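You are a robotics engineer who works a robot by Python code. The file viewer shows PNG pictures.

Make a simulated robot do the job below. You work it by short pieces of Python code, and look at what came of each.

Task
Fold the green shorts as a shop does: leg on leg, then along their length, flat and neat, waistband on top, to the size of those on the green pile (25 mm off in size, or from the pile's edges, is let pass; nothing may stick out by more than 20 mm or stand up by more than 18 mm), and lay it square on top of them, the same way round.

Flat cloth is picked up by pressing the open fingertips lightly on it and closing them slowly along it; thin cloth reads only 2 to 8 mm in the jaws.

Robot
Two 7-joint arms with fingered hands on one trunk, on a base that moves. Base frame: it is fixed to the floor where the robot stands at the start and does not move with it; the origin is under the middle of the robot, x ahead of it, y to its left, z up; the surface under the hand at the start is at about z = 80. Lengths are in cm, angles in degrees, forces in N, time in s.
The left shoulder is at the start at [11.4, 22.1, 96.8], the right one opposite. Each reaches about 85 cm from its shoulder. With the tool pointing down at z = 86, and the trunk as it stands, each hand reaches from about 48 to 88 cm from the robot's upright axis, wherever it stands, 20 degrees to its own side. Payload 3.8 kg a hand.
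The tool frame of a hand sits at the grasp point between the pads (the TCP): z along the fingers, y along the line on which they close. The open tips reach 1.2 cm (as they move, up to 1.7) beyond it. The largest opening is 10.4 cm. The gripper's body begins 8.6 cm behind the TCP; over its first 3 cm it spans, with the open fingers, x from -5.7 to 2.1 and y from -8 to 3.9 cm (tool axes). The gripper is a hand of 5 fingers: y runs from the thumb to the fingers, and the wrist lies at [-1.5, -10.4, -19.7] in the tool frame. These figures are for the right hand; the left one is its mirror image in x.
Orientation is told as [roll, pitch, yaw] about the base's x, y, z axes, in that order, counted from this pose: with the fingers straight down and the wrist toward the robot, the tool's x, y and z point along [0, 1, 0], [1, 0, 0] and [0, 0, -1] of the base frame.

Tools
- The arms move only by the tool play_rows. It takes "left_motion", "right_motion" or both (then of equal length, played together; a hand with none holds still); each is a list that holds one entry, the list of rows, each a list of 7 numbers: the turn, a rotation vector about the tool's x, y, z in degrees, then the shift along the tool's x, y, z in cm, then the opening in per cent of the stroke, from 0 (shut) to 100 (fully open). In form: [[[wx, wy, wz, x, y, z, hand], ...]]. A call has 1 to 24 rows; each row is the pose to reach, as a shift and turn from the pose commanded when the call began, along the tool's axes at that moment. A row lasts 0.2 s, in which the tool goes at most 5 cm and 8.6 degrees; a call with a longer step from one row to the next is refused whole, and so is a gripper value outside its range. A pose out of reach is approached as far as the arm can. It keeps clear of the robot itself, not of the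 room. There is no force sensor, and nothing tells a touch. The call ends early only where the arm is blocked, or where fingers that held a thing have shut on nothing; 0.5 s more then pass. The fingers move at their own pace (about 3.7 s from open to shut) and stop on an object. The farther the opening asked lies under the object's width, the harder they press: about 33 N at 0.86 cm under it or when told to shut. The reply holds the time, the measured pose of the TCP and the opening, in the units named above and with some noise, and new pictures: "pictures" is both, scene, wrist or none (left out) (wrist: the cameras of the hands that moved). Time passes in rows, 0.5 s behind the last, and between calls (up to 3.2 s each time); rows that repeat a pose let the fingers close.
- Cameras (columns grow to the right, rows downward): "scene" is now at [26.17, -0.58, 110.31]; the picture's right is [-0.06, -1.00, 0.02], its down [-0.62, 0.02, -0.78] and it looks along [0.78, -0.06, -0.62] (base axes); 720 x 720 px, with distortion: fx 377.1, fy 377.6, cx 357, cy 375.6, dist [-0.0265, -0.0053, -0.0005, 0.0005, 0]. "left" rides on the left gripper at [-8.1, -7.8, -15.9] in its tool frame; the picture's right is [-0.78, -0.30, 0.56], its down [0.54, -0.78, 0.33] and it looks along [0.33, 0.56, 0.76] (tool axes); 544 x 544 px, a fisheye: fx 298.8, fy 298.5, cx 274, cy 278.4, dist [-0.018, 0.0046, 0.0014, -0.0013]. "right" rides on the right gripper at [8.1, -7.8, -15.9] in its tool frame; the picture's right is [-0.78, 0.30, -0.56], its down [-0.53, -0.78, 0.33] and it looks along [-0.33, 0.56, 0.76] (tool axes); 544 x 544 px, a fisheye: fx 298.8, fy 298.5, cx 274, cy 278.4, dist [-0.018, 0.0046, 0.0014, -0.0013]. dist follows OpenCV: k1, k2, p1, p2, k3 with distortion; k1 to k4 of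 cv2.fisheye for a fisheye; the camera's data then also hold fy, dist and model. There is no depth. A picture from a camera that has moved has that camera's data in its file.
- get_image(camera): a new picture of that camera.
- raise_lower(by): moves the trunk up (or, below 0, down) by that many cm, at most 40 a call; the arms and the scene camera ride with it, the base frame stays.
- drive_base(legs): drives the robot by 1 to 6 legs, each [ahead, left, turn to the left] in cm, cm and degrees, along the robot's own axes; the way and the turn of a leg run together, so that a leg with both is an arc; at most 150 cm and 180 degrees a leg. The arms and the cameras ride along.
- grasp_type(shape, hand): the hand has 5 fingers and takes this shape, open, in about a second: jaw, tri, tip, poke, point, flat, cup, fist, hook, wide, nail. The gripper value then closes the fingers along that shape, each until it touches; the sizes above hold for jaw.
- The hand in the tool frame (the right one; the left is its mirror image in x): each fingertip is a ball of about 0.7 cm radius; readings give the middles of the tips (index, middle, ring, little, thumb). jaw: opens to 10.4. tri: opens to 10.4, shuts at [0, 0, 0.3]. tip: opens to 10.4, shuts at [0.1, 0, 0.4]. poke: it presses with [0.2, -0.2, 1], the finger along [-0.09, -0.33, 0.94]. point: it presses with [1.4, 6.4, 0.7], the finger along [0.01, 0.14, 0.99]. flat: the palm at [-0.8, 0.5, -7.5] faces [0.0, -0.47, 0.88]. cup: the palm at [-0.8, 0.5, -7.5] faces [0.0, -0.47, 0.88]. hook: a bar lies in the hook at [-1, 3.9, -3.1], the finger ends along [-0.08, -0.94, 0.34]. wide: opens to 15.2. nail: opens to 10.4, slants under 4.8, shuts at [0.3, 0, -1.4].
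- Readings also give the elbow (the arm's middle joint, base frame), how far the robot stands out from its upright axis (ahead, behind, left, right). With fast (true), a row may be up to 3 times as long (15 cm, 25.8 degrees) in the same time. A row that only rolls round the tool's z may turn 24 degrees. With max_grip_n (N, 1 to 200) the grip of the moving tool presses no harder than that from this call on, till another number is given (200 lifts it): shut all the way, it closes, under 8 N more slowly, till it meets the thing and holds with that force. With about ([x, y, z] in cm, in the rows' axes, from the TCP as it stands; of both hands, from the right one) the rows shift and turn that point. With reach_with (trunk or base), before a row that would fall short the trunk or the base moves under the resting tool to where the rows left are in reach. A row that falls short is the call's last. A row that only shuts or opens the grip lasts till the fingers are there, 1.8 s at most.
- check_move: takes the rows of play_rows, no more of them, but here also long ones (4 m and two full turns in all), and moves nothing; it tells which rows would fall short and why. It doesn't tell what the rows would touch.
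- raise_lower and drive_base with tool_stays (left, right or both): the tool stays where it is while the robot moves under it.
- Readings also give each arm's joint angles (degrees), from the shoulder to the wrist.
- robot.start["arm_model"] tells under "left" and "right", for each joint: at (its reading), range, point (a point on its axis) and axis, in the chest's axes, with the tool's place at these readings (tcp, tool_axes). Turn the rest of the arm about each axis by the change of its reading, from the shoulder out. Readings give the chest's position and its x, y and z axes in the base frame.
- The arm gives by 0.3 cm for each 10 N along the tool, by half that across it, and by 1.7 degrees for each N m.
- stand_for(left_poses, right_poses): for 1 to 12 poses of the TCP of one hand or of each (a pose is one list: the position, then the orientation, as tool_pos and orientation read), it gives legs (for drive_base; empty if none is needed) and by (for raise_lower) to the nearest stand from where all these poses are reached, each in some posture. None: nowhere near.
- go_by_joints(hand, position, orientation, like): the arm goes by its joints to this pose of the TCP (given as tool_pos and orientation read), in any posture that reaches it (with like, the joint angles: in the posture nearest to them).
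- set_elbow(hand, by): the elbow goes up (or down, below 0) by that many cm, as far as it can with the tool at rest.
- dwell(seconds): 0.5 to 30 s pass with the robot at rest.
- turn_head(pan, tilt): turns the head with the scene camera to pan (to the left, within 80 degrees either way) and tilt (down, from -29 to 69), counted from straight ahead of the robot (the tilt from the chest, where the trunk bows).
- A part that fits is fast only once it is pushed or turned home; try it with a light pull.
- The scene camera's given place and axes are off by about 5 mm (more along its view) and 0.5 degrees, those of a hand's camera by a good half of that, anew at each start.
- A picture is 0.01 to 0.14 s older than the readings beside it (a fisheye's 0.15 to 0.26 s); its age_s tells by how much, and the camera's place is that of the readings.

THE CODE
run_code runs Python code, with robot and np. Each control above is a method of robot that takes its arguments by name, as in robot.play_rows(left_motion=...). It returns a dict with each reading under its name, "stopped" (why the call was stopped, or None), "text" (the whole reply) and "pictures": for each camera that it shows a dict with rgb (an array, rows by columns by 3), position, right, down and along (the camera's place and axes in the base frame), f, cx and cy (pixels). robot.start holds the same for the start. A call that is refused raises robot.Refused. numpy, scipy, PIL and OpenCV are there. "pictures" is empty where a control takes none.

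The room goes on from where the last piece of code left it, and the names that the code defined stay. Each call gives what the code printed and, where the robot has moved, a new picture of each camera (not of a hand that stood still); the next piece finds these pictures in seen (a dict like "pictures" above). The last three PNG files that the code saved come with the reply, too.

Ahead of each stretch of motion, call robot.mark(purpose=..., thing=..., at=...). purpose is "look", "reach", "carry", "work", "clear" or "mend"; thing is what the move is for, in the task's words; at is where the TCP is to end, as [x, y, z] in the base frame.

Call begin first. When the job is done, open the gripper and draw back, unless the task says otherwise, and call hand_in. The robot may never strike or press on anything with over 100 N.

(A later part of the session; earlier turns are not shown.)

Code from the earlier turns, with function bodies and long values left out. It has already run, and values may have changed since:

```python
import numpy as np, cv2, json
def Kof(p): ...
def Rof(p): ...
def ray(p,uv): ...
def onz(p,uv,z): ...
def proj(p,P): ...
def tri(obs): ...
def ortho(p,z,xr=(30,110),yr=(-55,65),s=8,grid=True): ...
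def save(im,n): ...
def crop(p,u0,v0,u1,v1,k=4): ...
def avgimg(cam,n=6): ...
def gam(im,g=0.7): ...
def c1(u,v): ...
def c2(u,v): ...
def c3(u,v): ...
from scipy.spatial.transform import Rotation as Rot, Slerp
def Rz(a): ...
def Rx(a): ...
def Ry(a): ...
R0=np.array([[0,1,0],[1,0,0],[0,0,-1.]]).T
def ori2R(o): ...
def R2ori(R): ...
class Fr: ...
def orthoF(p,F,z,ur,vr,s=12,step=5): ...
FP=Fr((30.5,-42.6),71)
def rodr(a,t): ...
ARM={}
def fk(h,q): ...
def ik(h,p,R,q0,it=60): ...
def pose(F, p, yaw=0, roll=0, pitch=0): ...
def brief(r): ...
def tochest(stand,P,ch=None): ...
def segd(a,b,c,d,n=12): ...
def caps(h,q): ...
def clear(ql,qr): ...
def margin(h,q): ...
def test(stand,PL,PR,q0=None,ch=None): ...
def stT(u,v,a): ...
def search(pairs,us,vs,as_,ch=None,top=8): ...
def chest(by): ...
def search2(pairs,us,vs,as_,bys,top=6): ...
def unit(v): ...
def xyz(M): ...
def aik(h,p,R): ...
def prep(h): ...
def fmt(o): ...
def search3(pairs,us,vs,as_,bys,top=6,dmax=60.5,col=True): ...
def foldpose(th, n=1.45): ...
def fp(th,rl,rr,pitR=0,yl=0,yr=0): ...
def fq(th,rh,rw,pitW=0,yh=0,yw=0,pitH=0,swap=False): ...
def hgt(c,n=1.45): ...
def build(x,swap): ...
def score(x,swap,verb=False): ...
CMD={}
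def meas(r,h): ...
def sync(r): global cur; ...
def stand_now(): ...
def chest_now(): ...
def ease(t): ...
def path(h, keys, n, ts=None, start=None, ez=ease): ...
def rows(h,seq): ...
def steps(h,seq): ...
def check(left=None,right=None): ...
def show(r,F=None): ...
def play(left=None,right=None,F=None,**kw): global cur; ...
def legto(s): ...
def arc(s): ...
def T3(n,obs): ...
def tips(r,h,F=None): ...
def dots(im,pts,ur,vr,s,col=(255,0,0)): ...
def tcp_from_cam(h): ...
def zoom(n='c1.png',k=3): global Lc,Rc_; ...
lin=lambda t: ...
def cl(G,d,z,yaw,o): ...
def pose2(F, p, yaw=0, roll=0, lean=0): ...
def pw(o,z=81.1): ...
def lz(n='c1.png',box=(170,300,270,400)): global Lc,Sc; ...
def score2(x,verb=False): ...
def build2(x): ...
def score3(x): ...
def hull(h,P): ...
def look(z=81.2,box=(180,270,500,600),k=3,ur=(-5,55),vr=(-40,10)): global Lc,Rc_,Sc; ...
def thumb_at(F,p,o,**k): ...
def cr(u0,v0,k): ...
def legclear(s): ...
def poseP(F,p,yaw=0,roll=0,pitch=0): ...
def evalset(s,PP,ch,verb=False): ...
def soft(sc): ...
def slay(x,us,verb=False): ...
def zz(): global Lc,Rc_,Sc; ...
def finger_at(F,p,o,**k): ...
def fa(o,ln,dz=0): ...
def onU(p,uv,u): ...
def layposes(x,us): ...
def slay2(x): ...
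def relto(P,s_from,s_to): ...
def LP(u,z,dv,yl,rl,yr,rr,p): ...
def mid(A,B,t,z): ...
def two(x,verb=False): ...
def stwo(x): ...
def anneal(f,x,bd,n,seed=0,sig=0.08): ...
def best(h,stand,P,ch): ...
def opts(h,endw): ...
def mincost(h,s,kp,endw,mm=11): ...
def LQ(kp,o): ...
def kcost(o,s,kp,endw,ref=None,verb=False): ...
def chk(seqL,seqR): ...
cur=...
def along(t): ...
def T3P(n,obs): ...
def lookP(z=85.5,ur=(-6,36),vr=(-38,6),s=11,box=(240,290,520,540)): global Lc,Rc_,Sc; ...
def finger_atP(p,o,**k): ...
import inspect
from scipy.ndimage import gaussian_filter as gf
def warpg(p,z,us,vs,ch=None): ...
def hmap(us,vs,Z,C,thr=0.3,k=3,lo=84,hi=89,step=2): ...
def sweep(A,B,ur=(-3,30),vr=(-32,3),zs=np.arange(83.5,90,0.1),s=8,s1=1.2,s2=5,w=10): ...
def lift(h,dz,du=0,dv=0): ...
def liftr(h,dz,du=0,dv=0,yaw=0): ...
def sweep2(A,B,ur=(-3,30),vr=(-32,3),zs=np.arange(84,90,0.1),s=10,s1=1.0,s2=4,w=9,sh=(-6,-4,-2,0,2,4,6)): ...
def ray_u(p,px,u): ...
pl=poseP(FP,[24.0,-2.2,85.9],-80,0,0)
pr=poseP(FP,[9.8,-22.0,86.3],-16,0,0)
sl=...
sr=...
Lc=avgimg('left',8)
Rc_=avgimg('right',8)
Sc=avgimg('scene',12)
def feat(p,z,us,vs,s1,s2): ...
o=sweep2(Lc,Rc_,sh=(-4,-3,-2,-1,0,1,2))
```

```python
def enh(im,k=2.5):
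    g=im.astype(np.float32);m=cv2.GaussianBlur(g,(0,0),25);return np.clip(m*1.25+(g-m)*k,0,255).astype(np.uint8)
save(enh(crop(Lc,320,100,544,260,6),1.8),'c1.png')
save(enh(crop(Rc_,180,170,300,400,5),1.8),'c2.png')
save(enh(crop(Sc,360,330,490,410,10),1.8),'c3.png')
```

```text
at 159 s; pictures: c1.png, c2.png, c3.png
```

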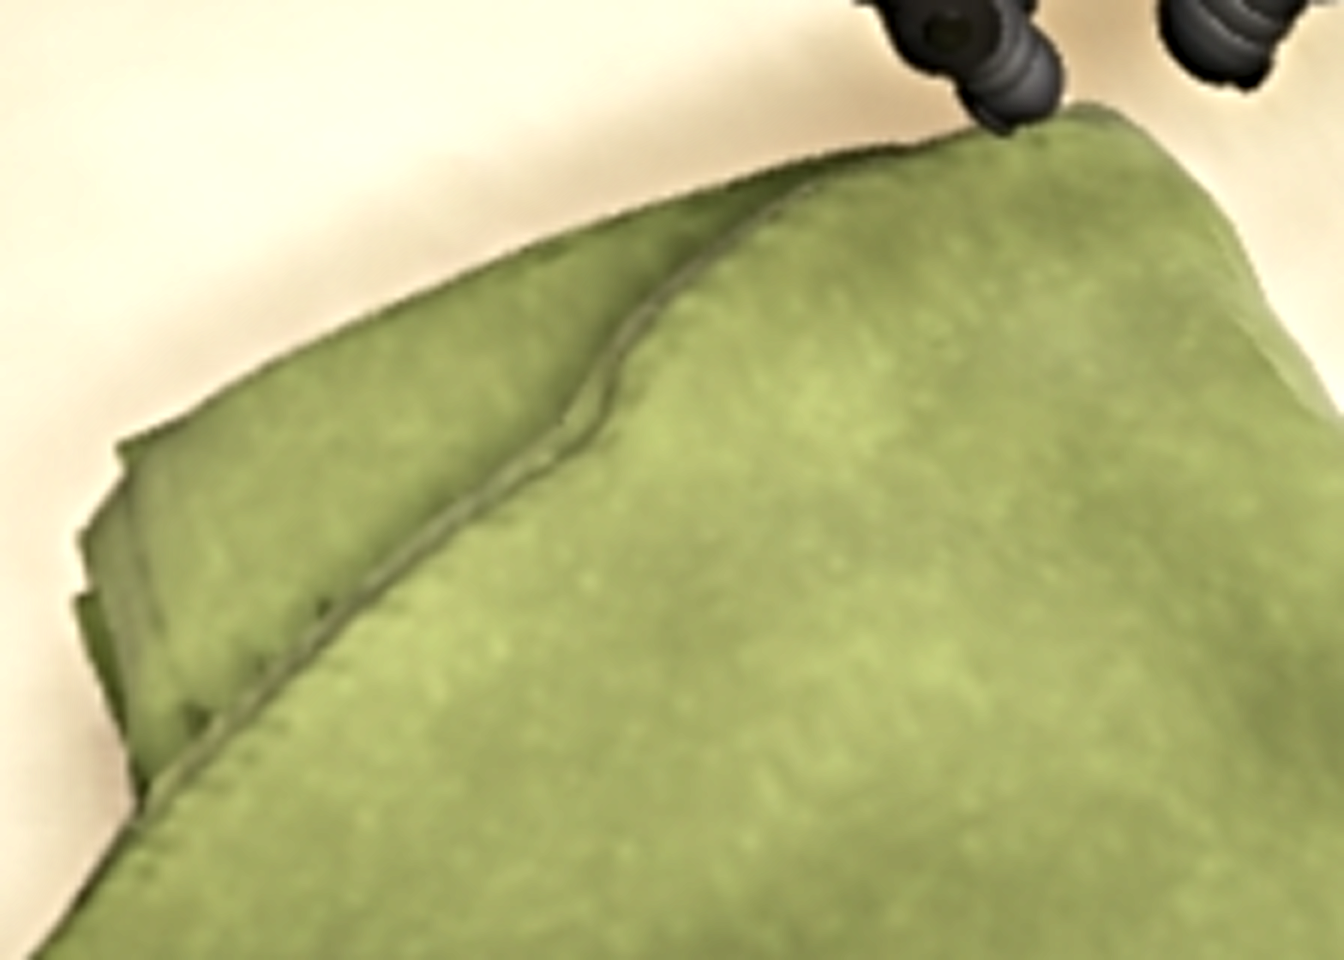

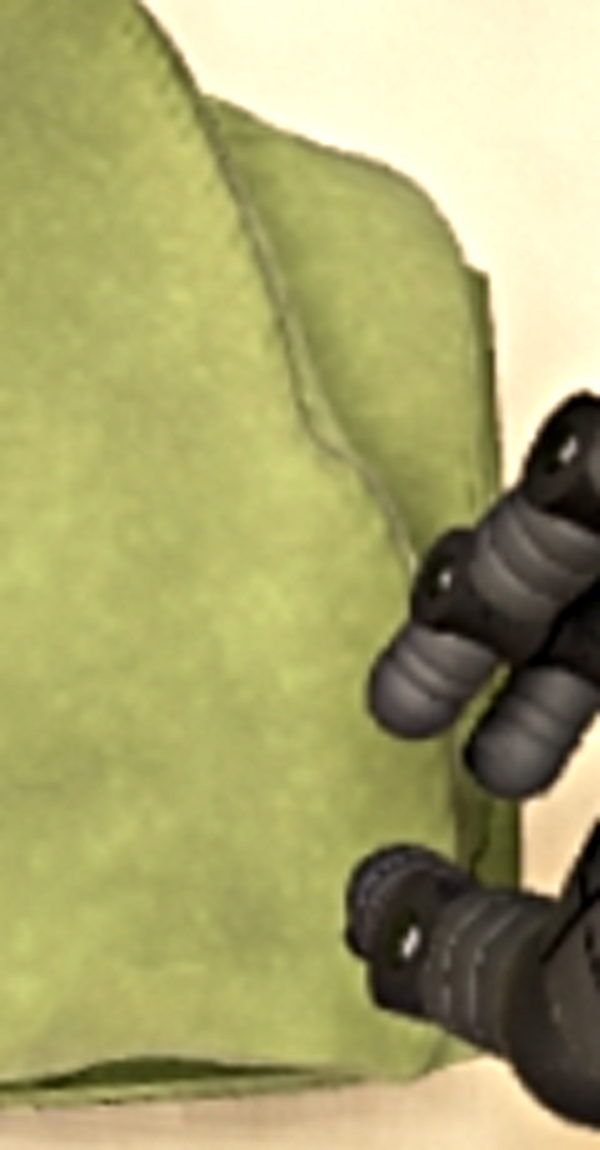

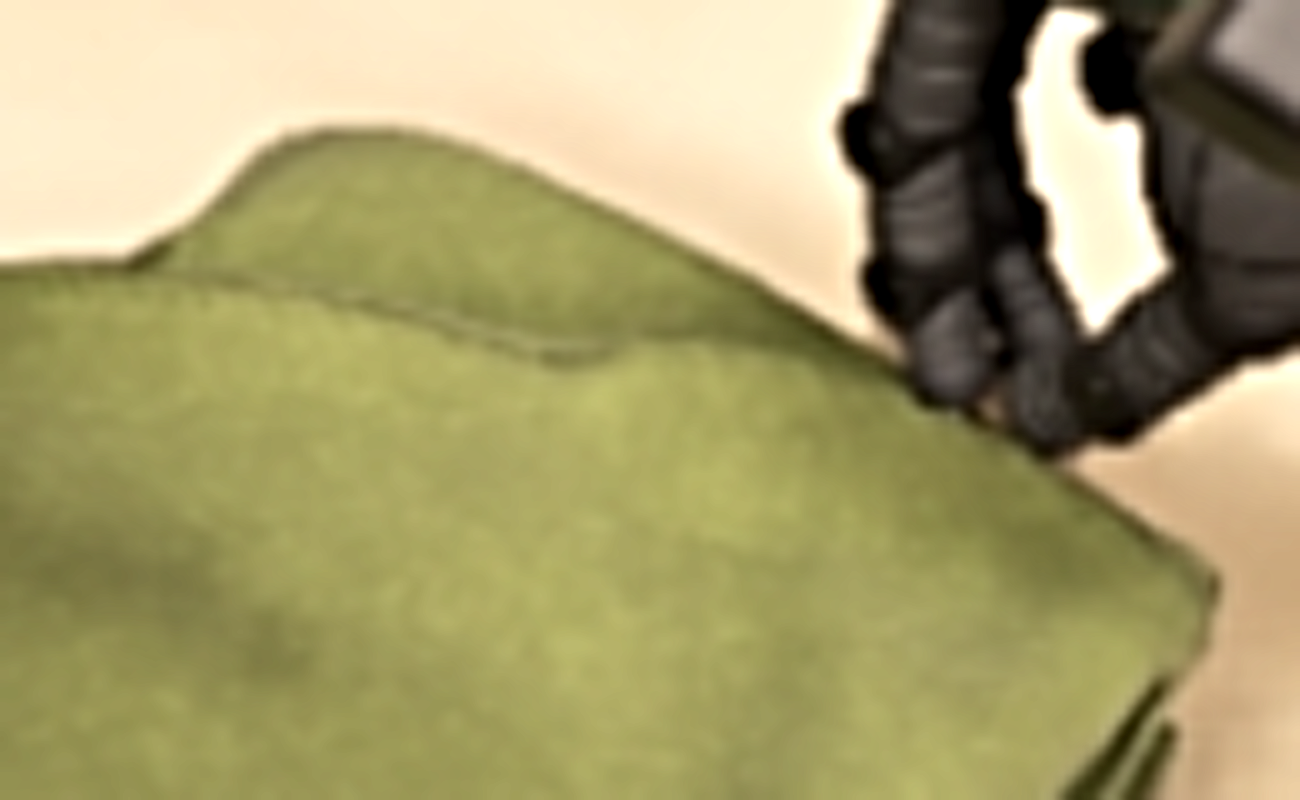

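```python
import itertools
q0=np.array(cur['right_joint angles']);st=stand_now();ch=chest_now()
co=np.array([8.1,-7.8,-15.9]);cax=np.array([[-0.78,0.30,-0.56],[-0.53,-0.78,0.33],[-0.33,0.56,0.76]])
Pt=FP.w([10,-28,86]);res=[]
for u,v,z,yaw,roll,pitch in itertools.product((-2,5,12),(-36,-42,-48),(86,),(-30,-15,0,15),(0,15,30,45),(0,-15,-30)):
    P,R=poseP(FP,[u,v,z],yaw,roll,pitch);C=P+R@co;d=Pt-C;D=np.linalg.norm(d);dc=cax@(R.T@d/D)
    ang=np.degrees(np.arccos(dc[2]));dl=FP.R.T@d/D
    if ang>42 or dc[0]>-0.05 or dl[1]<0.3: continue
    p,Rr_=tochest(st,(P,R),ch);q,e=ik('right',p,Rr_,q0)[:2]
    if e>0.3: continue
    res.append((round(dl[1],2),round(np.degrees(np.arcsin(-dl[2]))),round(D),round(ang),u,v,z,yaw,roll,pitch,round(margin('right',q)),np.round(q).tolist()))
res.sort(key=lambda r:-r[0])
for r_ in [x for x in res if x[10]>=6][:25]: print(r_)
print(len(res))
```

```text
0
at 159 s; pictures: none, as the robot has not moved
```

```python
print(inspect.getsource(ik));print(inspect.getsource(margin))
res=[];n1=0
for u,v,z,yaw,roll,pitch in itertools.product((-10,-2,5,12),(-36,-42,-48),(86,),(-30,-15,0,15,30),(0,15,30,45),(0,-15,-30)):
    P,R=poseP(FP,[u,v,z],yaw,roll,pitch);C=P+R@co;d=Pt-C;D=np.linalg.norm(d);dc=cax@(R.T@d/D)
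    ang=np.degrees(np.arccos(dc[2]));dl=FP.R.T@d/D
    if ang>48 or dl[1]<0.25: continue
    n1+=1
    p,Rr_=tochest(st,(P,R),ch);q,e=ik('right',p,Rr_,q0)[:2]
    res.append((round(float(e),2),round(float(dl[1]),2),round(np.degrees(np.arcsin(-dl[2]))),round(D),round(ang),dc[:2].round(2).tolist(),u,v,z,yaw,roll,pitch,round(margin('right',q)),np.round(q).tolist()))
print(n1)
res.sort(key=lambda r:(r[0]>0.3,-r[1]))
for r_ in res[:25]: print(r_)
```

```text
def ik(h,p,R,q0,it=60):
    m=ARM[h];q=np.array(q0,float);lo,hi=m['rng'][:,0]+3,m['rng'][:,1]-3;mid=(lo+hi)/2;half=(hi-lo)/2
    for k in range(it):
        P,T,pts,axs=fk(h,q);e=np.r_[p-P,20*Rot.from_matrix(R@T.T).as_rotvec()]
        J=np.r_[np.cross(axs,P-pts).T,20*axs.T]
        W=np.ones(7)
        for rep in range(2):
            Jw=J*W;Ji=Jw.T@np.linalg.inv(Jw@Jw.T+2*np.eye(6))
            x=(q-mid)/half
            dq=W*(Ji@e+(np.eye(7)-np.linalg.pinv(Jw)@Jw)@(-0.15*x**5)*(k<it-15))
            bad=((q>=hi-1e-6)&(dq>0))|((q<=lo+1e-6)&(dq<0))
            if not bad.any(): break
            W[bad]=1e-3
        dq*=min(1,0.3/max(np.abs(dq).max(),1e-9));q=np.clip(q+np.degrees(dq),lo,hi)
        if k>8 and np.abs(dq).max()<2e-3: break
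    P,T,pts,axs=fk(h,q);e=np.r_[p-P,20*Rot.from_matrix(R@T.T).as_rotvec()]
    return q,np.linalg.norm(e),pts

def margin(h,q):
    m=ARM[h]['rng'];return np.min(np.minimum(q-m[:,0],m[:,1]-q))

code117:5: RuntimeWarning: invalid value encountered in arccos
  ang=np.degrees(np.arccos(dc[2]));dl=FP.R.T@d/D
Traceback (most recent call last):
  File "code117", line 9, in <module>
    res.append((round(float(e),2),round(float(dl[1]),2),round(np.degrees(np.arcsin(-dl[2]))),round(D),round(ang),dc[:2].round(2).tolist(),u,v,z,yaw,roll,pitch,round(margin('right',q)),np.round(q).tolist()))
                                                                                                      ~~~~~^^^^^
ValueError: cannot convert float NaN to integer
at 159 s; pictures: none, as the robot has not moved
```

```python
res=[];n1=0
for u,v,z,yaw,roll,pitch in itertools.product((-10,-2,5,12),(-36,-42,-48),(86,),(-30,-15,0,15,30),(0,15,30,45),(0,-15,-30)):
    P,R=poseP(FP,[u,v,z],yaw,roll,pitch);C=P+R@co;d=Pt-C;D=np.linalg.norm(d);dc=cax@(R.T@d/D)
    ang=np.degrees(np.arccos(min(1,dc[2])));dl=FP.R.T@d/D
    if ang>48 or dl[1]<0.25: continue
    n1+=1
    p,Rr_=tochest(st,(P,R),ch);q,e=ik('right',p,Rr_,q0)[:2]
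    res.append((round(float(e),2),round(float(dl[1]),2),round(np.degrees(np.arcsin(-dl[2]))),round(D),round(ang),dc[:2].round(2).tolist(),u,v,z,yaw,roll,pitch,round(margin('right',q)),np.round(q).astype(int).tolist()))
print(n1)
res.sort(key=lambda r:(r[0] if r[0]>0.3 else 0,-r[1]))
for r_ in res[:25]: print(r_)
print(ARM['right']['rng'],ARM['left']['rng'])
```

```text
516
(0.0, 0.27, 37, 22, 35, [-0.47, -0.33], 5, -42, 86, 0, 0, -15, 6, [88, 46, -141, 30, -158, -56, -102])
(0.01, 0.26, 26, 23, 34, [-0.49, -0.29], 5, -42, 86, 0, 0, -30, 12, [72, 43, -128, 14, -145, -68, -111])
(0.0, 0.26, 44, 16, 46, [-0.72, 0.02], 12, -42, 86, -15, 0, -30, 19, [80, 45, -128, 32, -144, -45, -105])
(0.0, 0.25, 59, 16, 46, [-0.72, 0.04], 12, -42, 86, -15, 0, -15, 5, [91, 41, -142, 36, -157, -38, -88])
(0.38, 0.28, 26, 30, 27, [-0.19, -0.43], -2, -42, 86, 15, 0, -15, 6, [77, 45, -138, 11, -158, -78, -113])
(0.45, 0.27, 43, 18, 19, [-0.29, -0.15], 12, -36, 86, 30, 0, -15, 4, [81, 31, -141, 11, -160, -75, -115])
(0.46, 0.27, 28, 18, 18, [-0.28, -0.16], 12, -36, 86, 30, 0, -30, 9, [75, 34, -134, 11, -150, -77, -128])
(0.78, 0.34, 50, 17, 42, [-0.66, -0.15], 12, -42, 86, 0, 0, -15, 7, [82, 35, -140, 16, -156, -56, -96])
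(1.7, 0.34, 33, 24, 30, [-0.34, -0.38], 5, -42, 86, 15, 0, -15, 3, [76, 37, -141, 5, -154, -75, -109])
(1.77, 0.26, 23, 25, 14, [-0.22, -0.11], 5, -36, 86, 15, 15, -30, 4, [69, 39, -133, 6, -144, -89, -112])
(1.85, 0.27, 35, 24, 14, [-0.2, -0.15], 5, -36, 86, 15, 15, -15, 3, [73, 36, -139, 5, -154, -86, -101])
(1.96, 0.36, 32, 24, 35, [-0.58, -0.1], 5, -42, 86, -15, 15, -30, 4, [70, 40, -132, 6, -142, -73, -88])
(2.1, 0.33, 21, 25, 30, [-0.37, -0.34], 5, -42, 86, 15, 0, -30, 13, [78, 46, -134, 22, -146, -71, -124])
(2.19, 0.29, 24, 31, 10, [0.03, -0.18], -2, -36, 86, 30, 15, -15, 3, [73, 41, -141, 5, -154, -98, -117])
(2.32, 0.28, 18, 36, 45, [-0.58, -0.41], -10, -48, 86, -15, 0, -30, 3, [63, 52, -133, 5, -131, -75, -103])
(2.5, 0.34, 30, 30, 28, [-0.35, -0.34], -2, -42, 86, 0, 15, -15, 6, [74, 44, -141, 8, -151, -81, -94])
(2.54, 0.35, 24, 31, 23, [-0.06, -0.39], -2, -42, 86, 30, 0, -15, 3, [85, 48, -144, 22, -160, -79, -127])
(2.54, 0.27, 17, 31, 26, [-0.26, -0.36], -2, -42, 86, 15, 0, -30, 3, [66, 44, -132, 5, -141, -85, -122])
(2.56, 0.29, 25, 30, 32, [-0.49, -0.21], -2, -42, 86, -15, 15, -30, 3, [65, 45, -132, 5, -140, -80, -89])
(2.93, 0.28, 16, 32, 6, [-0.04, -0.11], -2, -36, 86, 30, 15, -30, 3, [67, 43, -137, 5, -144, -102, -127])
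(2.98, 0.44, 29, 19, 38, [-0.53, -0.31], 12, -42, 86, 15, 0, -30, 6, [74, 35, -132, 8, -145, -70, -118])
(2.98, 0.43, 42, 19, 38, [-0.54, -0.29], 12, -42, 86, 15, 0, -15, 3, [78, 31, -141, 5, -155, -69, -105])
(2.99, 0.34, 31, 19, 22, [-0.38, -0.04], 12, -36, 86, 15, 15, -30, 3, [71, 32, -132, 5, -145, -83, -109])
(3.03, 0.34, 15, 32, 20, [-0.13, -0.33], -2, -42, 86, 30, 0, -30, 5, [70, 45, -137, 7, -145, -90, -134])
(3.11, 0.33, 22, 36, 41, [-0.36, -0.56], -10, -48, 86, 0, 0, -15, 3, [71, 50, -141, 5, -146, -77, -107])
[[ -66.  170.]
 [ -23.  147.]
 [-147.  147.]
 [   2.  144.]
 [-164.  164.]
 [-115.  115.]
 [-172.  172.]] [[ -66.  170.]
 [ -23.  147.]
 [-147.  147.]
 [   2.  144.]
 [-164.  164.]
 [-115.  115.]
 [-172.  172.]]
at 159 s; pictures: none, as the robot has not moved
```

```python
def campos(P,R): return FP.l(P+R@co).round(1)
for fin in ([5,-42,85.0,-3,0,-28],[6,-42,85.0,-8,0,-25],[7,-43,85.0,-10,0,-28],[7,-41,85.0,-5,0,-20]):
    P,R=poseP(FP,fin[:3],*fin[3:]);C=P+R@co;d=Pt-C;dc=cax@(R.T@d/np.linalg.norm(d))
    sr=path('right',[(poseP(FP,[4,-31,92.5],-24,0,fin[5]*0.45),12),((P,R),10)],16,ts=[0.45,1])
    print(fin,campos(P,R),dc.round(2));
    t=robot.check_move(right_motion=rows('right',sr))['text'];print([l for l in t.split('\n') if 'fingertips' not in l],steps('right',sr))
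    q=q0;o_=[]
    for s_ in sr:
        q,e=ik('right',*tochest(st,s_[:2],ch),q)[:2];o_.append(q.round().astype(int).tolist())
    print(o_[3::4])
```

```text
[5, -42, 85.0, -3, 0, -28] [ -9.  -33.5  95.6] [-0.5  -0.31  0.81]
['right hand would fall short: row 7, 8, 9, 10, 11, 12, 13, 14, 15, 16 (row 7: joint 3, 7 at its end (1 is at the shoulder); short by 1.0 cm and 2.0 degrees; another posture of the arm reaches the last pose; with reach_with the robot looks for a place from which the rows are in reach)'] (np.float64(1.9), 3.6)
[[65, 87, -75, 112, -110, 36, -157], [131, 79, -144, 100, -95, 14, -169], [104, 65, -140, 67, -159, -33, -104], [75, 47, -128, 22, -147, -62, -111]]
[6, -42, 85.0, -8, 0, -25] [ -6.7 -32.9  96.6] [-0.56 -0.27  0.79]
['right hand would fall short: row 7, 8, 9, 10, 11, 12, 13, 14, 15, 16 (row 7: joint 3, 7 at its end (1 is at the shoulder); short by 1.0 cm and 2.0 degrees; another posture of the arm reaches the last pose; with reach_with the robot looks for a place from which the rows are in reach)'] (np.float64(1.9), 2.9)
[[65, 87, -76, 112, -110, 37, -157], [126, 80, -144, 100, -96, 17, -169], [107, 64, -144, 68, -160, -29, -100], [82, 50, -131, 34, -150, -51, -107]]
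[7, -43, 85.0, -10, 0, -28] [ -6.  -33.7  96.1] [-0.62 -0.25  0.75]
['right hand would fall short: row 7, 8, 9, 10, 11, 12, 13, 14, 15, 16 (row 7: joint 7 at its end (1 is at the shoulder); short by 1.5 cm and 2.0 degrees; another posture of the arm reaches the last pose; with reach_with the robot looks for a place from which the rows are in reach)'] (np.float64(2.0), 2.9)
[[64, 88, -75, 113, -110, 36, -158], [129, 79, -144, 100, -95, 14, -169], [103, 63, -140, 66, -157, -30, -102], [75, 44, -128, 21, -146, -57, -105]]
[7, -41, 85.0, -5, 0, -20] [ -5.1 -32.3  97.5] [-0.51 -0.26  0.82]
['right hand would fall short: row 7, 8, 9, 10, 11, 12, 13, 14, 15, 16 (row 7: joint 7 at its end (1 is at the shoulder); short by 1.1 cm and 1.0 degrees; another posture of the arm reaches the last pose; with reach_with the robot looks for a place from which the rows are in reach)'] (np.float64(1.8), 3.0)
[[66, 87, -76, 112, -110, 38, -158], [131, 77, -144, 99, -93, 18, -169], [107, 62, -144, 68, -161, -29, -100], [87, 49, -136, 38, -154, -48, -105]]
at 159 s; pictures: scene
```

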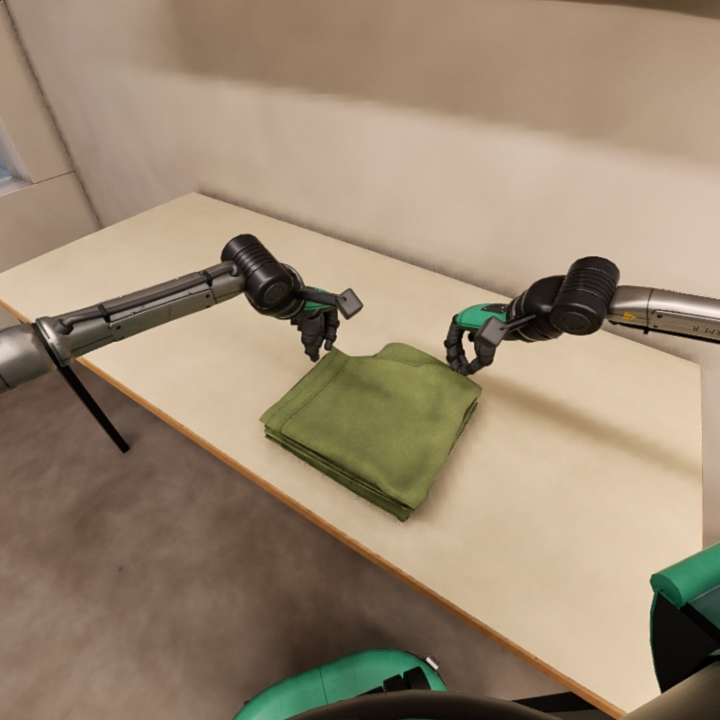

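```python
def toworld(p,R):
    A=np.array(cur['chest axes']).T;return np.array(cur['chest position'])+A@p,A@R
q0=np.array(cur['right_joint angles'])
print(FP.l(toworld(*fk('right',q0)[:2])[0]))
for fin in ([6,-42,86.0,-6,0,-26],[7,-42,86.0,-8,0,-28]):
    P,R=poseP(FP,fin[:3],*fin[3:])
    qt,e=ik('right',*tochest(st,(P,R),ch),[82,50,-131,34,-150,-51,-107])[:2];print(fin,qt.round(),round(e,2),campos(P,R))
    for t in np.linspace(0,1,9):
        p,T,pts,_=fk('right',q0+(qt-q0)*t);pw,Rw=toworld(p,T)
        print(round(t,2),FP.l(pw).round(1),'cam',campos(pw,Rw),'elbow',FP.l(toworld(pts[3],T)[0]).round(0),'wrist',FP.l(toworld(pts[5],T)[0]).round(0))
```

```text
[  2.36751456 -20.99885173  93.05611038]
[6, -42, 86.0, -6, 0, -26] [  82.   50. -131.   33. -150.  -54. -108.] 0.0 [ -7.2 -33.1  97.3]
0.0 [  2.4 -21.   93.1] cam [ -0.4 -10.  108.9] elbow [-39. -11. 120.] wrist [ -7. -17. 113.]
0.12 [  4.4 -26.7  91.3] cam [  0.7 -15.1 106.4] elbow [-37. -12. 121.] wrist [ -7. -21. 110.]
0.25 [  5.7 -31.9  89.7] cam [  0.9 -19.5 103.9] elbow [-35. -13. 120.] wrist [ -7. -26. 107.]
0.38 [  6.4 -36.3  88.5] cam [  0.4 -23.3 101.6] elbow [-33. -14. 120.] wrist [ -8. -29. 104.]
0.5 [  6.8 -39.7  87.6] cam [ -0.7 -26.4  99.7] elbow [-30. -15. 119.] wrist [ -9. -33. 102.]
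0.62 [  7.  -41.9  87. ] cam [ -2.1 -28.9  98.2] elbow [-28. -15. 118.] wrist [-10. -36. 100.]
0.75 [  6.9 -43.   86.6] cam [ -3.8 -30.7  97.3] elbow [-26. -15. 117.] wrist [-11. -38.  99.]
0.88 [  6.6 -43.   86.2] cam [ -5.5 -32.1  96.9] elbow [-24. -15. 116.] wrist [-12. -41.  99.]
1.0 [  6. -42.  86.] cam [ -7.2 -33.1  97.3] elbow [-22. -15. 115.] wrist [-12. -42.  99.]
[7, -42, 86.0, -8, 0, -28] [  81.   50. -129.   33. -148.  -52. -109.] 0.0 [ -6.3 -32.9  96.9]
0.0 [  2.4 -21.   93.1] cam [ -0.4 -10.  108.9] elbow [-39. -11. 120.] wrist [ -7. -17. 113.]
0.12 [  4.4 -26.7  91.3] cam [  0.7 -15.  106.4] elbow [-37. -12. 121.] wrist [ -7. -21. 110.]
0.25 [  5.8 -31.8  89.7] cam [  1.  -19.5 104. ] elbow [-35. -13. 120.] wrist [ -7. -26. 107.]
0.38 [  6.7 -36.2  88.5] cam [  0.6 -23.3 101.8] elbow [-33. -14. 120.] wrist [ -8. -29. 104.]
0.5 [  7.2 -39.6  87.7] cam [ -0.3 -26.4  99.8] elbow [-30. -15. 119.] wrist [ -9. -33. 102.]
0.62 [  7.4 -41.9  87. ] cam [ -1.6 -28.8  98.3] elbow [-28. -15. 118.] wrist [-10. -36. 100.]
0.75 [  7.5 -43.   86.6] cam [ -3.1 -30.7  97.3] elbow [-26. -15. 117.] wrist [-11. -38.  99.]
0.88 [  7.4 -43.   86.3] cam [ -4.7 -32.   96.8] elbow [-24. -15. 116.] wrist [-11. -40.  98.]
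1.0 [  7. -42.  86.] cam [ -6.3 -32.9  96.9] elbow [-22. -15. 114.] wrist [-12. -42.  98.]
at 159 s; pictures: none, as the robot has not moved
```

```python
fin=[6,-43.2,87.3,-7,0,-28]
P,R=poseP(FP,fin[:3],*fin[3:])
qt,e=ik('right',*tochest(st,(P,R),ch),[82,50,-131,34,-150,-51,-107])[:2];print(qt.round(),round(e,2),campos(P,R))
for t in (0.06,0.12,0.2): print(FP.l(toworld(*fk('right',q0+(qt-q0)*t)[:2])[0]).round(1))
def ori(R): return Rot.from_matrix(R@R0.T).as_euler('xyz',degrees=True)
print(ori(CMD['right'][1]).round(1),cur['right_orientation'],ori(CMD['left'][1]).round(1),cur['left_orientation'])
```

```text
[  80.   48. -130.   26. -148.  -57. -106.] 0.0 [ -7.4 -34.2  98.2]
[  3.5 -24.   92.1]
[  4.4 -26.9  91.3]
[  5.3 -30.7  90.2]
[ 0.  0. 41.] [-0.1, -0.2, 41.0] [ 0.  0. -9.] [-0.1, -0.1, -8.9]
at 159 s; pictures: none, as the robot has not moved
```

```python
robot.mark(purpose='look',thing='arched far edge of the green shorts',at=list(map(float,P)))
r=robot.go_by_joints(hand='right',position=list(map(float,P)),orientation=list(map(float,ori(R))),like=list(map(float,qt)))
cl=CMD['left'];sync(r);CMD['left']=cl;show(r,FP)
Rc_=avgimg('right',8);Lc=avgimg('left',4)
save(gam(Rc_['rgb'],0.65),'c1.png')
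print(proj(Rc_,FP.w(np.array([[0,-27,86],[18,-29,85],[10,-28,88]]))))
save(gam(crop(Rc_,0,80,240,340,5),0.55),'c2.png')
```

```text
t 162.3 stopped None base [-4.27, -43.2, 31.4] chest [-4.74, -43.41, 121.21]
left F [ 23.46 -12.51  92.55] err [-0.04 -0.01  0.05] rot err [-0.1 -0.   0.1] w 1.66 q [84.6, 9.0, -91.0, 73.0, 62.9, -51.5, 31.4]
right F [  5.94 -43.26  87.32] err [0. 0. 0.] rot err [0. 0. 0.] w 1.52 q [81.1, 48.5, -131.5, 27.4, -147.0, -57.2, -106.8]
[[-26.77828356 294.46962807]
 [120.23515853 189.77753266]
 [ 82.40307265 186.32317216]]
at 162 s; pictures: scene, right, c1.png, c2.png
```

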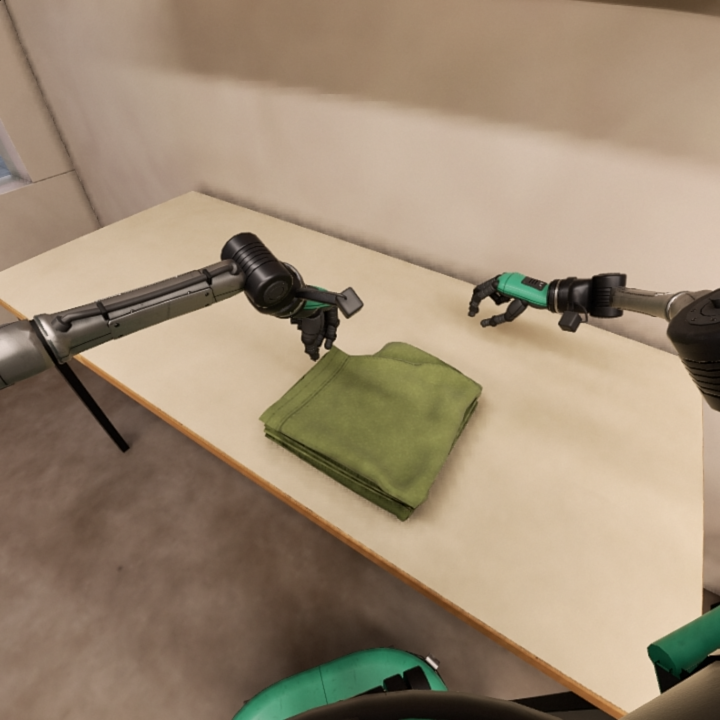

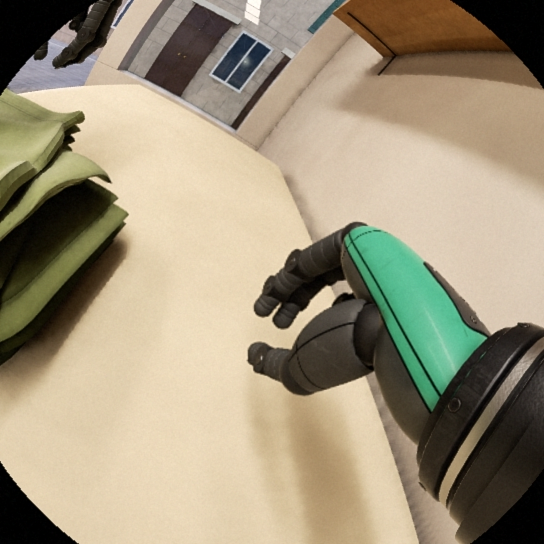

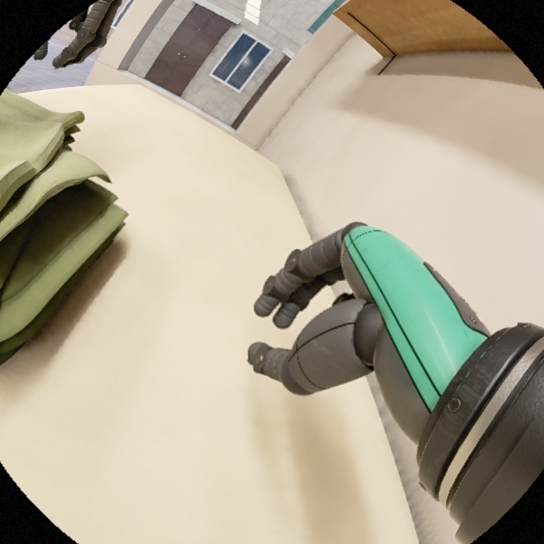

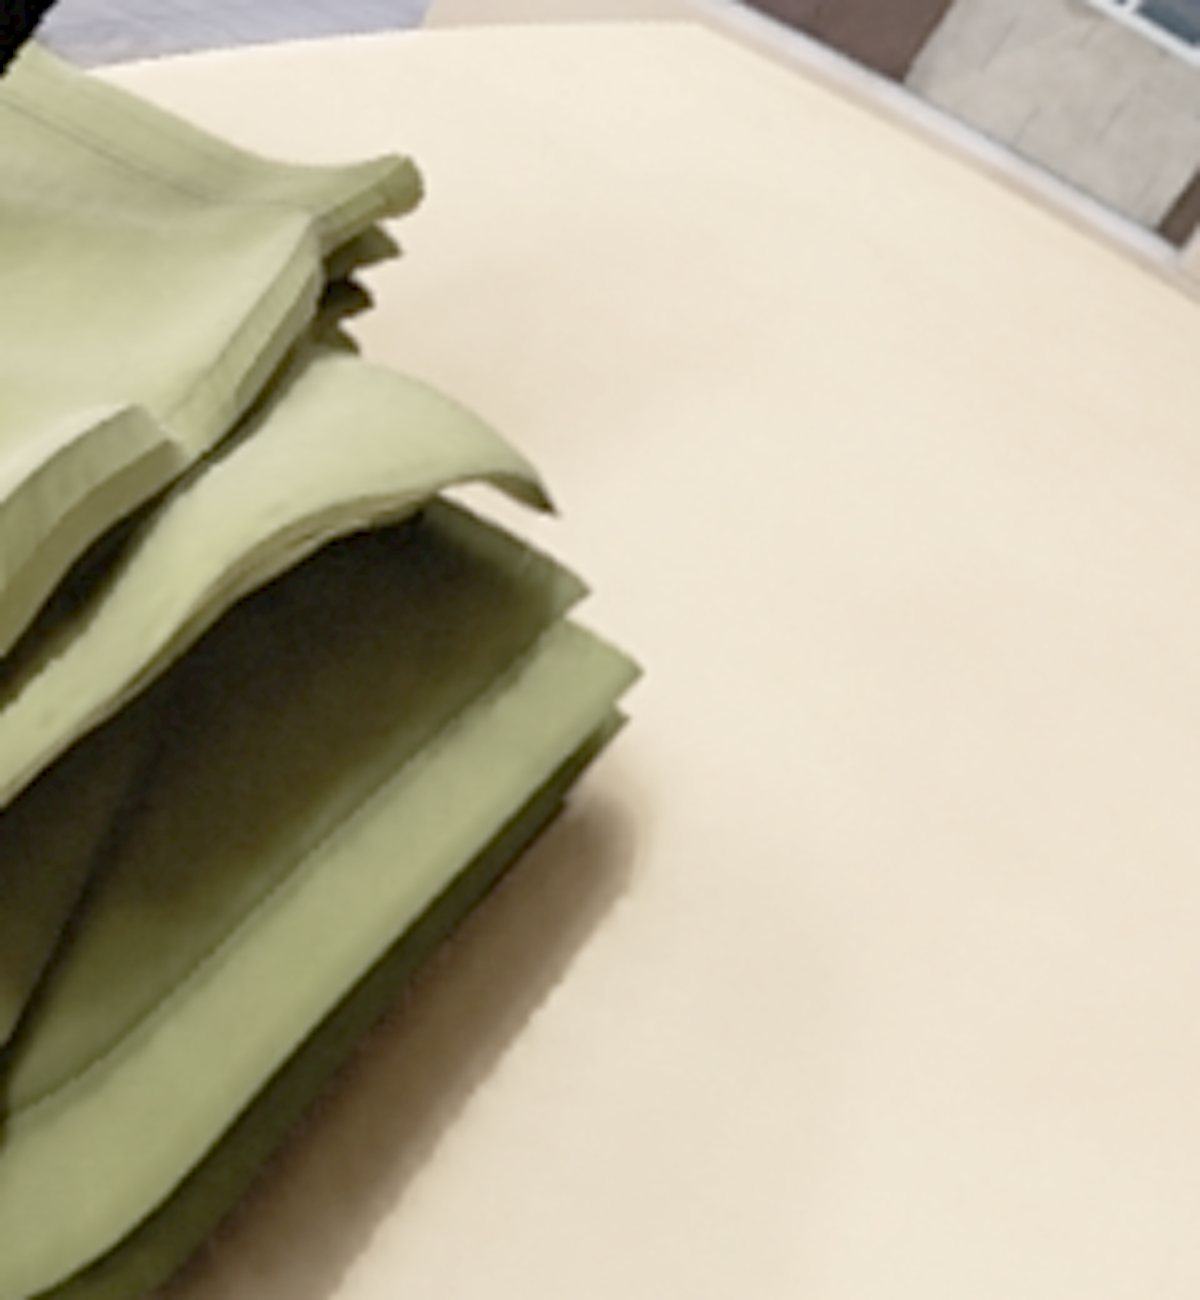

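```python
def persp(p,target,fov=50,n=1100,g=0.4):
    C=np.array(p['position']);f=FP.w(target)-C;f/=np.linalg.norm(f);r_=np.cross(f,[0,0,1]);r_/=np.linalg.norm(r_);d=np.cross(f,r_)
    t=np.tan(np.radians(fov/2));x=np.linspace(-t,t,n);X,Y=np.meshgrid(x,x)
    Pw=C+20*(f+X.ravel()[:,None]*r_+Y.ravel()[:,None]*d)
    uv=proj(p,Pw).astype(np.float32)
    im=cv2.remap(np.ascontiguousarray(p['rgb']),uv[:,0].reshape(X.shape),uv[:,1].reshape(X.shape),cv2.INTER_CUBIC)
    return gam(im,g)
Rside=avgimg('right',24)
save(persp(Rside,[9,-27,86],50),'c1.png')
im=crop(Rside,0,150,140,370,6).astype(np.float32)
save(np.clip((im/80)**0.7*255,0,255).astype(np.uint8),'c2.png')
a=cr(0,80,5)
for n_,px in (('pile upper leg corner',(590,592)),('pile lower leg corner',(643,670)),('dark line a',(170,710)),('dark line b',(90,890)),('dark line c',(10,1075)),('our tip',(557,515))):
    print(n_,[FP.l(onz(Rside,a(*px),z)).round(1).tolist() for z in (84,85,86)])
```

```text
pile upper leg corner [[[18.2, -29.0, 84.0]], [[16.4, -29.4, 85.0]], [[14.5, -29.8, 86.0]]]
pile lower leg corner [[[16.6, -30.9, 84.0]], [[14.8, -31.2, 85.0]], [[13.1, -31.4, 86.0]]]
dark line a [[[9.2, -25.2, 84.0]], [[8.0, -25.8, 85.0]], [[6.8, -26.5, 86.0]]]
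dark line b [[[5.4, -26.4, 84.0]], [[4.5, -27.0, 85.0]], [[3.5, -27.5, 86.0]]]
dark line c [[[2.3, -27.3, 84.0]], [[1.6, -27.8, 85.0]], [[0.9, -28.3, 86.0]]]
our tip [[[20.4, -27.2, 84.0]], [[18.4, -27.7, 85.0]], [[16.4, -28.2, 86.0]]]
at 162 s; pictures: c1.png, c2.png
```

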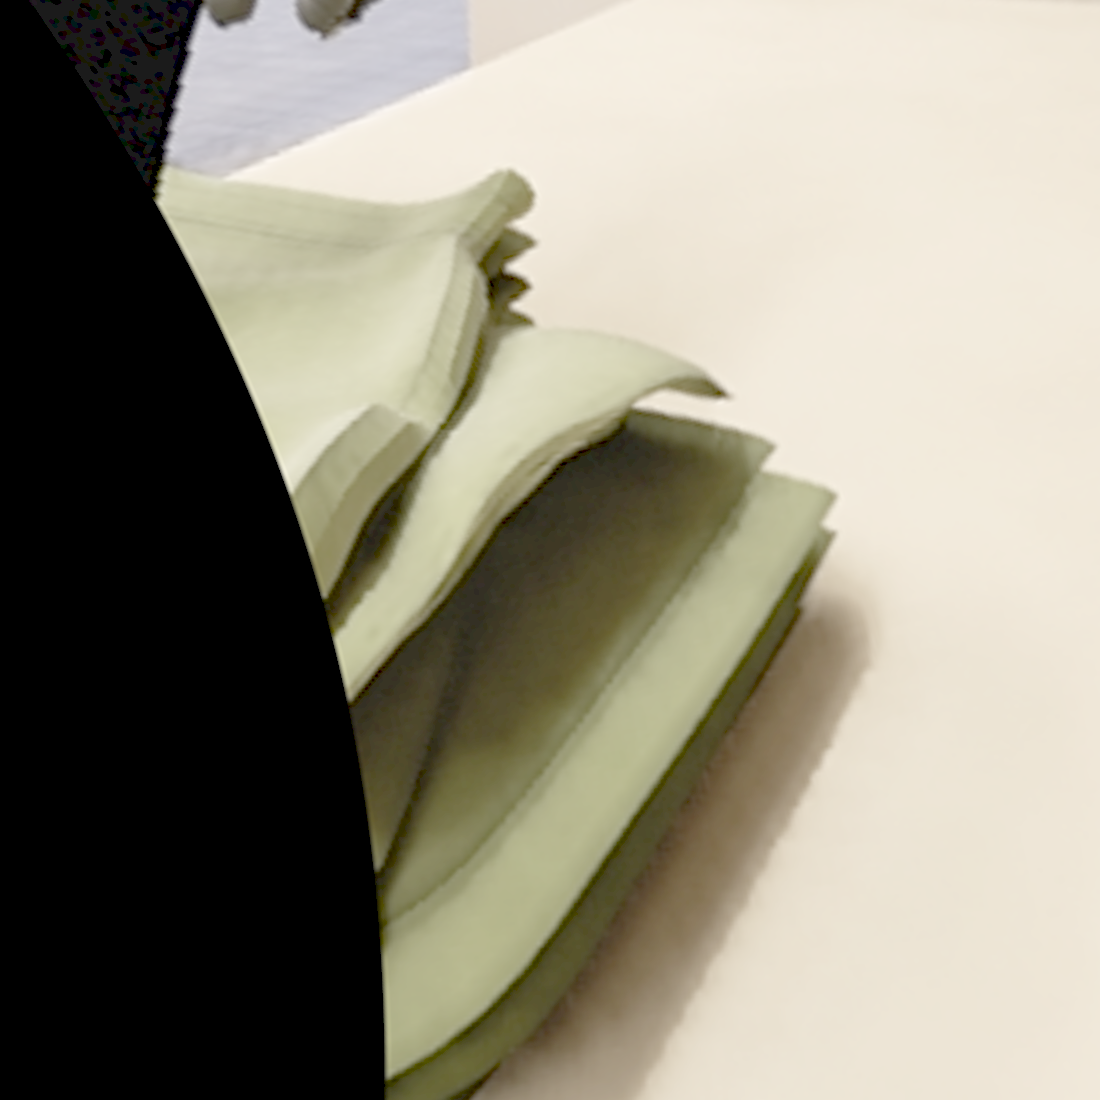

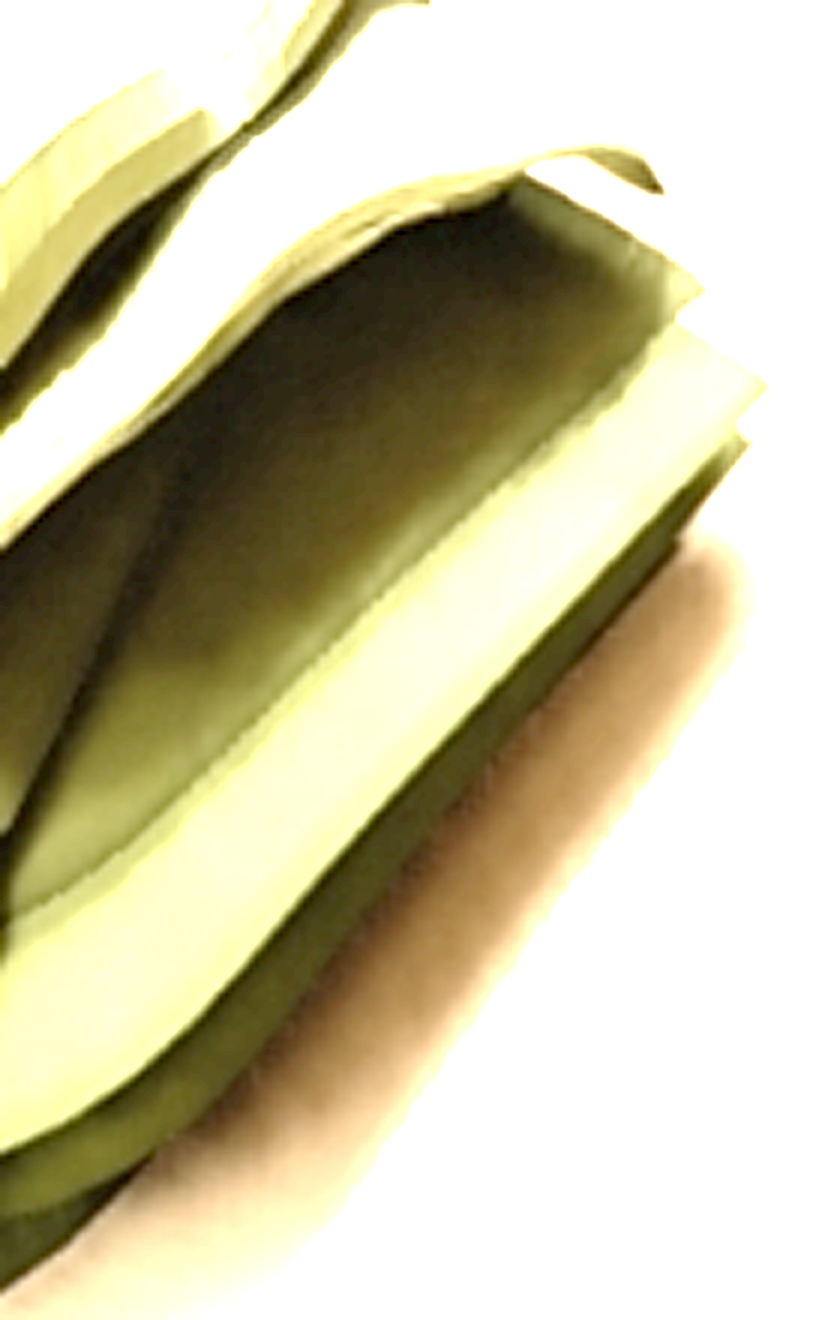

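```python
q0=np.array(cur['right_joint angles']);ch=chest_now();st=stand_now()
body=np.array([[0,-2,1.1],[0.6,2,1.1],[-1.1,2,1.1],[-5.7,-8,-9],[2.1,-8,-9],[-5.7,3.9,-9],[2.1,3.9,-9],[0,-5,-3],[-5,0,-5]])
res=[]
for u,v,z,yaw,roll,pitch in itertools.product((2,6,10),(-37,-40,-43),(84,86),(-20,-10,0,10),(-15,0,15,30),(-35,-45,-55,-65)):
    P,R=poseP(FP,[u,v,z],yaw,roll,pitch);C=P+R@co;c=FP.l(C)
    if c[1]>-31 or c[2]<84.5 or c[2]>96: continue
    ok=True
    for pt in ([5,-25,86],[15,-26,86]):
        d=FP.w(pt)-C;dc=cax@(R.T@d/np.linalg.norm(d))
        if dc[2]<np.cos(np.radians(49)) or dc[0]>-0.08: ok=False
    if not ok: continue
    W=FP.l(P+R@[-1.5,-10.4,-19.7]);B=FP.l(P+body@R.T)
    if W[2]<88.5 or B[:,2].min()<81.8: continue
    q,e=ik('right',*tochest(st,(P,R),ch),q0)[:2]
    if e>0.2: continue
    res.append((round(np.degrees(np.arctan2(-27.5-c[1],c[2]-87.5))),c.round(1).tolist(),(u,v,z,yaw,roll,pitch),round(margin('right',q)),W.round().tolist(),q.round().astype(int).tolist()))
res.sort(key=lambda r:-r[0])
for r_ in res[:25]: print(r_)
print(len(res))
```

```text
(93, [-14.1, -32.5, 87.2], (2, -43, 84, 10, -15, -45), 9, [-19.0, -41.0, 91.0], [60, 45, -114, 11, -133, -73, -139])
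(71, [-14.1, -32.5, 89.2], (2, -43, 86, 10, -15, -45), 27, [-19.0, -41.0, 93.0], [66, 55, -113, 30, -137, -66, -143])
(64, [-13.3, -32.5, 90.0], (2, -43, 84, 10, -15, -35), 20, [-18.0, -41.0, 95.0], [72, 56, -120, 35, -144, -58, -141])
(48, [-13.3, -32.5, 92.0], (2, -43, 86, 10, -15, -35), 17, [-18.0, -41.0, 97.0], [77, 60, -120, 42, -147, -55, -140])
(46, [-14.8, -31.9, 91.7], (2, -40, 86, 0, 0, -45), 20, [-19.0, -42.0, 93.0], [65, 50, -117, 22, -136, -75, -124])
(46, [-10.8, -31.9, 91.7], (6, -40, 86, 0, 0, -45), 9, [-15.0, -41.0, 93.0], [64, 42, -118, 11, -135, -75, -120])
(43, [-14.6, -33.4, 93.8], (2, -40, 86, 10, 0, -35), 17, [-17.0, -43.0, 96.0], [71, 49, -125, 19, -145, -76, -123])
(41, [-13.5, -31.9, 92.6], (2, -40, 84, 0, 0, -35), 20, [-18.0, -42.0, 94.0], [71, 53, -123, 30, -144, -66, -122])
(41, [-9.5, -31.9, 92.6], (6, -40, 84, 0, 0, -35), 22, [-14.0, -41.0, 94.0], [71, 47, -123, 24, -142, -65, -119])
(36, [-15.4, -31.2, 92.6], (2, -37, 86, -20, 15, -55), 9, [-20.0, -40.0, 89.0], [56, 44, -109, 11, -133, -83, -100])
(35, [-15.0, -32.1, 94.1], (2, -37, 86, -10, 15, -45), 9, [-19.0, -42.0, 92.0], [61, 45, -116, 11, -138, -83, -103])
(32, [-13.3, -32.1, 95.0], (2, -37, 84, -10, 15, -35), 20, [-18.0, -42.0, 94.0], [69, 50, -125, 23, -144, -74, -103])
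(32, [-13.5, -31.9, 94.6], (2, -40, 86, 0, 0, -35), 17, [-18.0, -42.0, 96.0], [77, 58, -123, 38, -147, -63, -122])
(32, [-9.3, -32.1, 95.0], (6, -37, 84, -10, 15, -35), 9, [-14.0, -42.0, 94.0], [66, 41, -125, 11, -142, -75, -98])
(32, [-9.5, -31.9, 94.6], (6, -40, 86, 0, 0, -35), 19, [-14.0, -41.0, 96.0], [77, 52, -124, 34, -145, -61, -120])
(31, [-14.0, -31.2, 93.5], (2, -37, 84, -20, 15, -45), 25, [-19.0, -40.0, 91.0], [64, 52, -118, 27, -137, -72, -102])
(31, [-10.0, -31.2, 93.5], (6, -37, 84, -20, 15, -45), 19, [-15.0, -40.0, 91.0], [64, 45, -119, 21, -136, -71, -100])
(25, [-14.0, -31.2, 95.5], (2, -37, 86, -20, 15, -45), 24, [-19.0, -40.0, 93.0], [69, 57, -118, 37, -140, -68, -103])
(25, [-10.0, -31.2, 95.5], (6, -37, 86, -20, 15, -45), 25, [-15.0, -40.0, 93.0], [70, 52, -119, 33, -139, -66, -102])
(25, [-6.0, -31.2, 95.5], (10, -37, 86, -20, 15, -45), 24, [-11.0, -40.0, 93.0], [69, 45, -120, 26, -137, -65, -99])
20
at 162 s; pictures: none, as the robot has not moved
```

```python
for fin in ([2,-43,85.0,10,-15,-45],[3,-43.5,85.0,8,-15,-43],[3,-44,85.3,8,-13,-42]):
    P,R=poseP(FP,fin[:3],*fin[3:])
    sr=path('right',[((P,R),12)],8)
    t=robot.check_move(right_motion=rows('right',sr))['text'];print(fin,campos(P,R),FP.l(P+body@R.T)[:,2].min().round(1),[l for l in t.split('\n') if 'fingertips' not in l],steps('right',sr),ik('right',*tochest(st,(P,R),ch),q0)[0].round())
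```

```text
[2, -43, 85.0, 10, -15, -45] [-14.1 -32.5  88.2] 82.9 ['every row is in reach'] (np.float64(0.7), 4.3) [  64.   51. -114.   23. -135.  -69. -143.]
[3, -43.5, 85.0, 8, -15, -43] [-12.7 -32.7  88.9] 82.9 ['every row is in reach'] (np.float64(0.6), 4.0) [  66.   51. -115.   24. -136.  -66. -141.]
[3, -44, 85.3, 8, -13, -42] [-12.9 -33.7  89.7] 83.2 ['right hand would fall short: row 8 (row 8: the arm is stretched; short by 0.4 cm and 2.0 degrees; the last pose is in reach with the trunk moved by -10.0 cm; with reach_with the robot looks for a place from which the rows are in reach)'] (np.float64(0.6), 3.7) [  63.   44. -116.   11. -137.  -71. -133.]
at 162 s; pictures: scene
```

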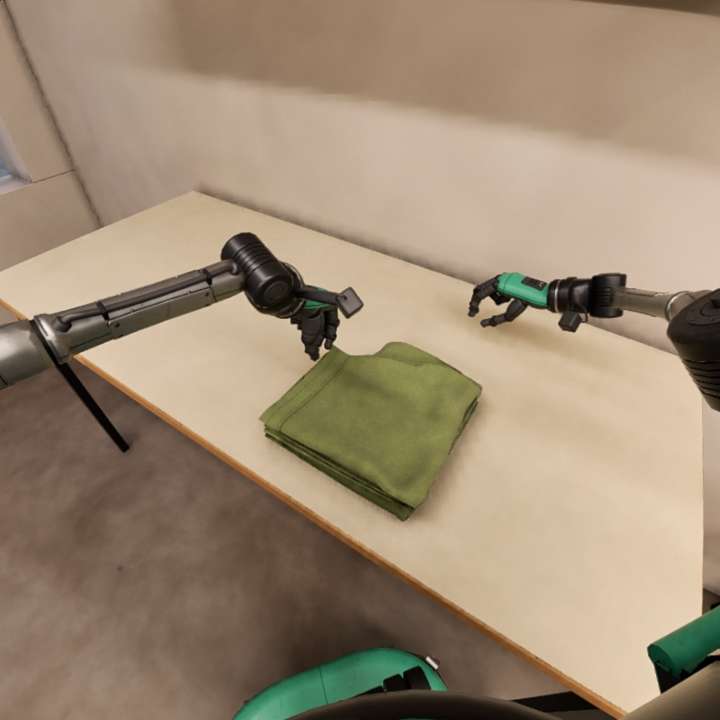

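```python
fin=[3,-43.5,85.0,8,-15,-43]
P,R=poseP(FP,fin[:3],*fin[3:]);sr=path('right',[((P,R),12)],7)
robot.mark(purpose='look',thing='arched far edge of the green shorts',at=list(map(float,P)))
r=play(None,sr,F=FP,pictures='none')
Rside2=avgimg('right',24)
save(persp(Rside2,[6,-24,86],44,g=0.45),'c1.png')
save(persp(Rside2,[6,-25,86],22,g=0.33),'c2.png')
```

```text
t 164.1 stopped None base [-4.27, -43.2, 31.4] chest [-4.75, -43.43, 121.21]
left F [ 23.45 -12.52  92.56] err [-0.05 -0.02  0.06] rot err [-0.1 -0.   0.1] w 1.66 q [84.6, 9.0, -91.0, 73.0, 62.9, -51.5, 31.4]
right F [  3.04 -43.34  84.95] err [ 0.04  0.16 -0.05] rot err [ 0.   0.2 -0.1] w 1.26 q [66.8, 51.6, -117.1, 26.8, -134.3, -64.7, -141.7]
["right joints allow a turn about the tool's z of: [70.0, 0.0]"]
at 164 s; pictures: scene, right, c1.png, c2.png
```

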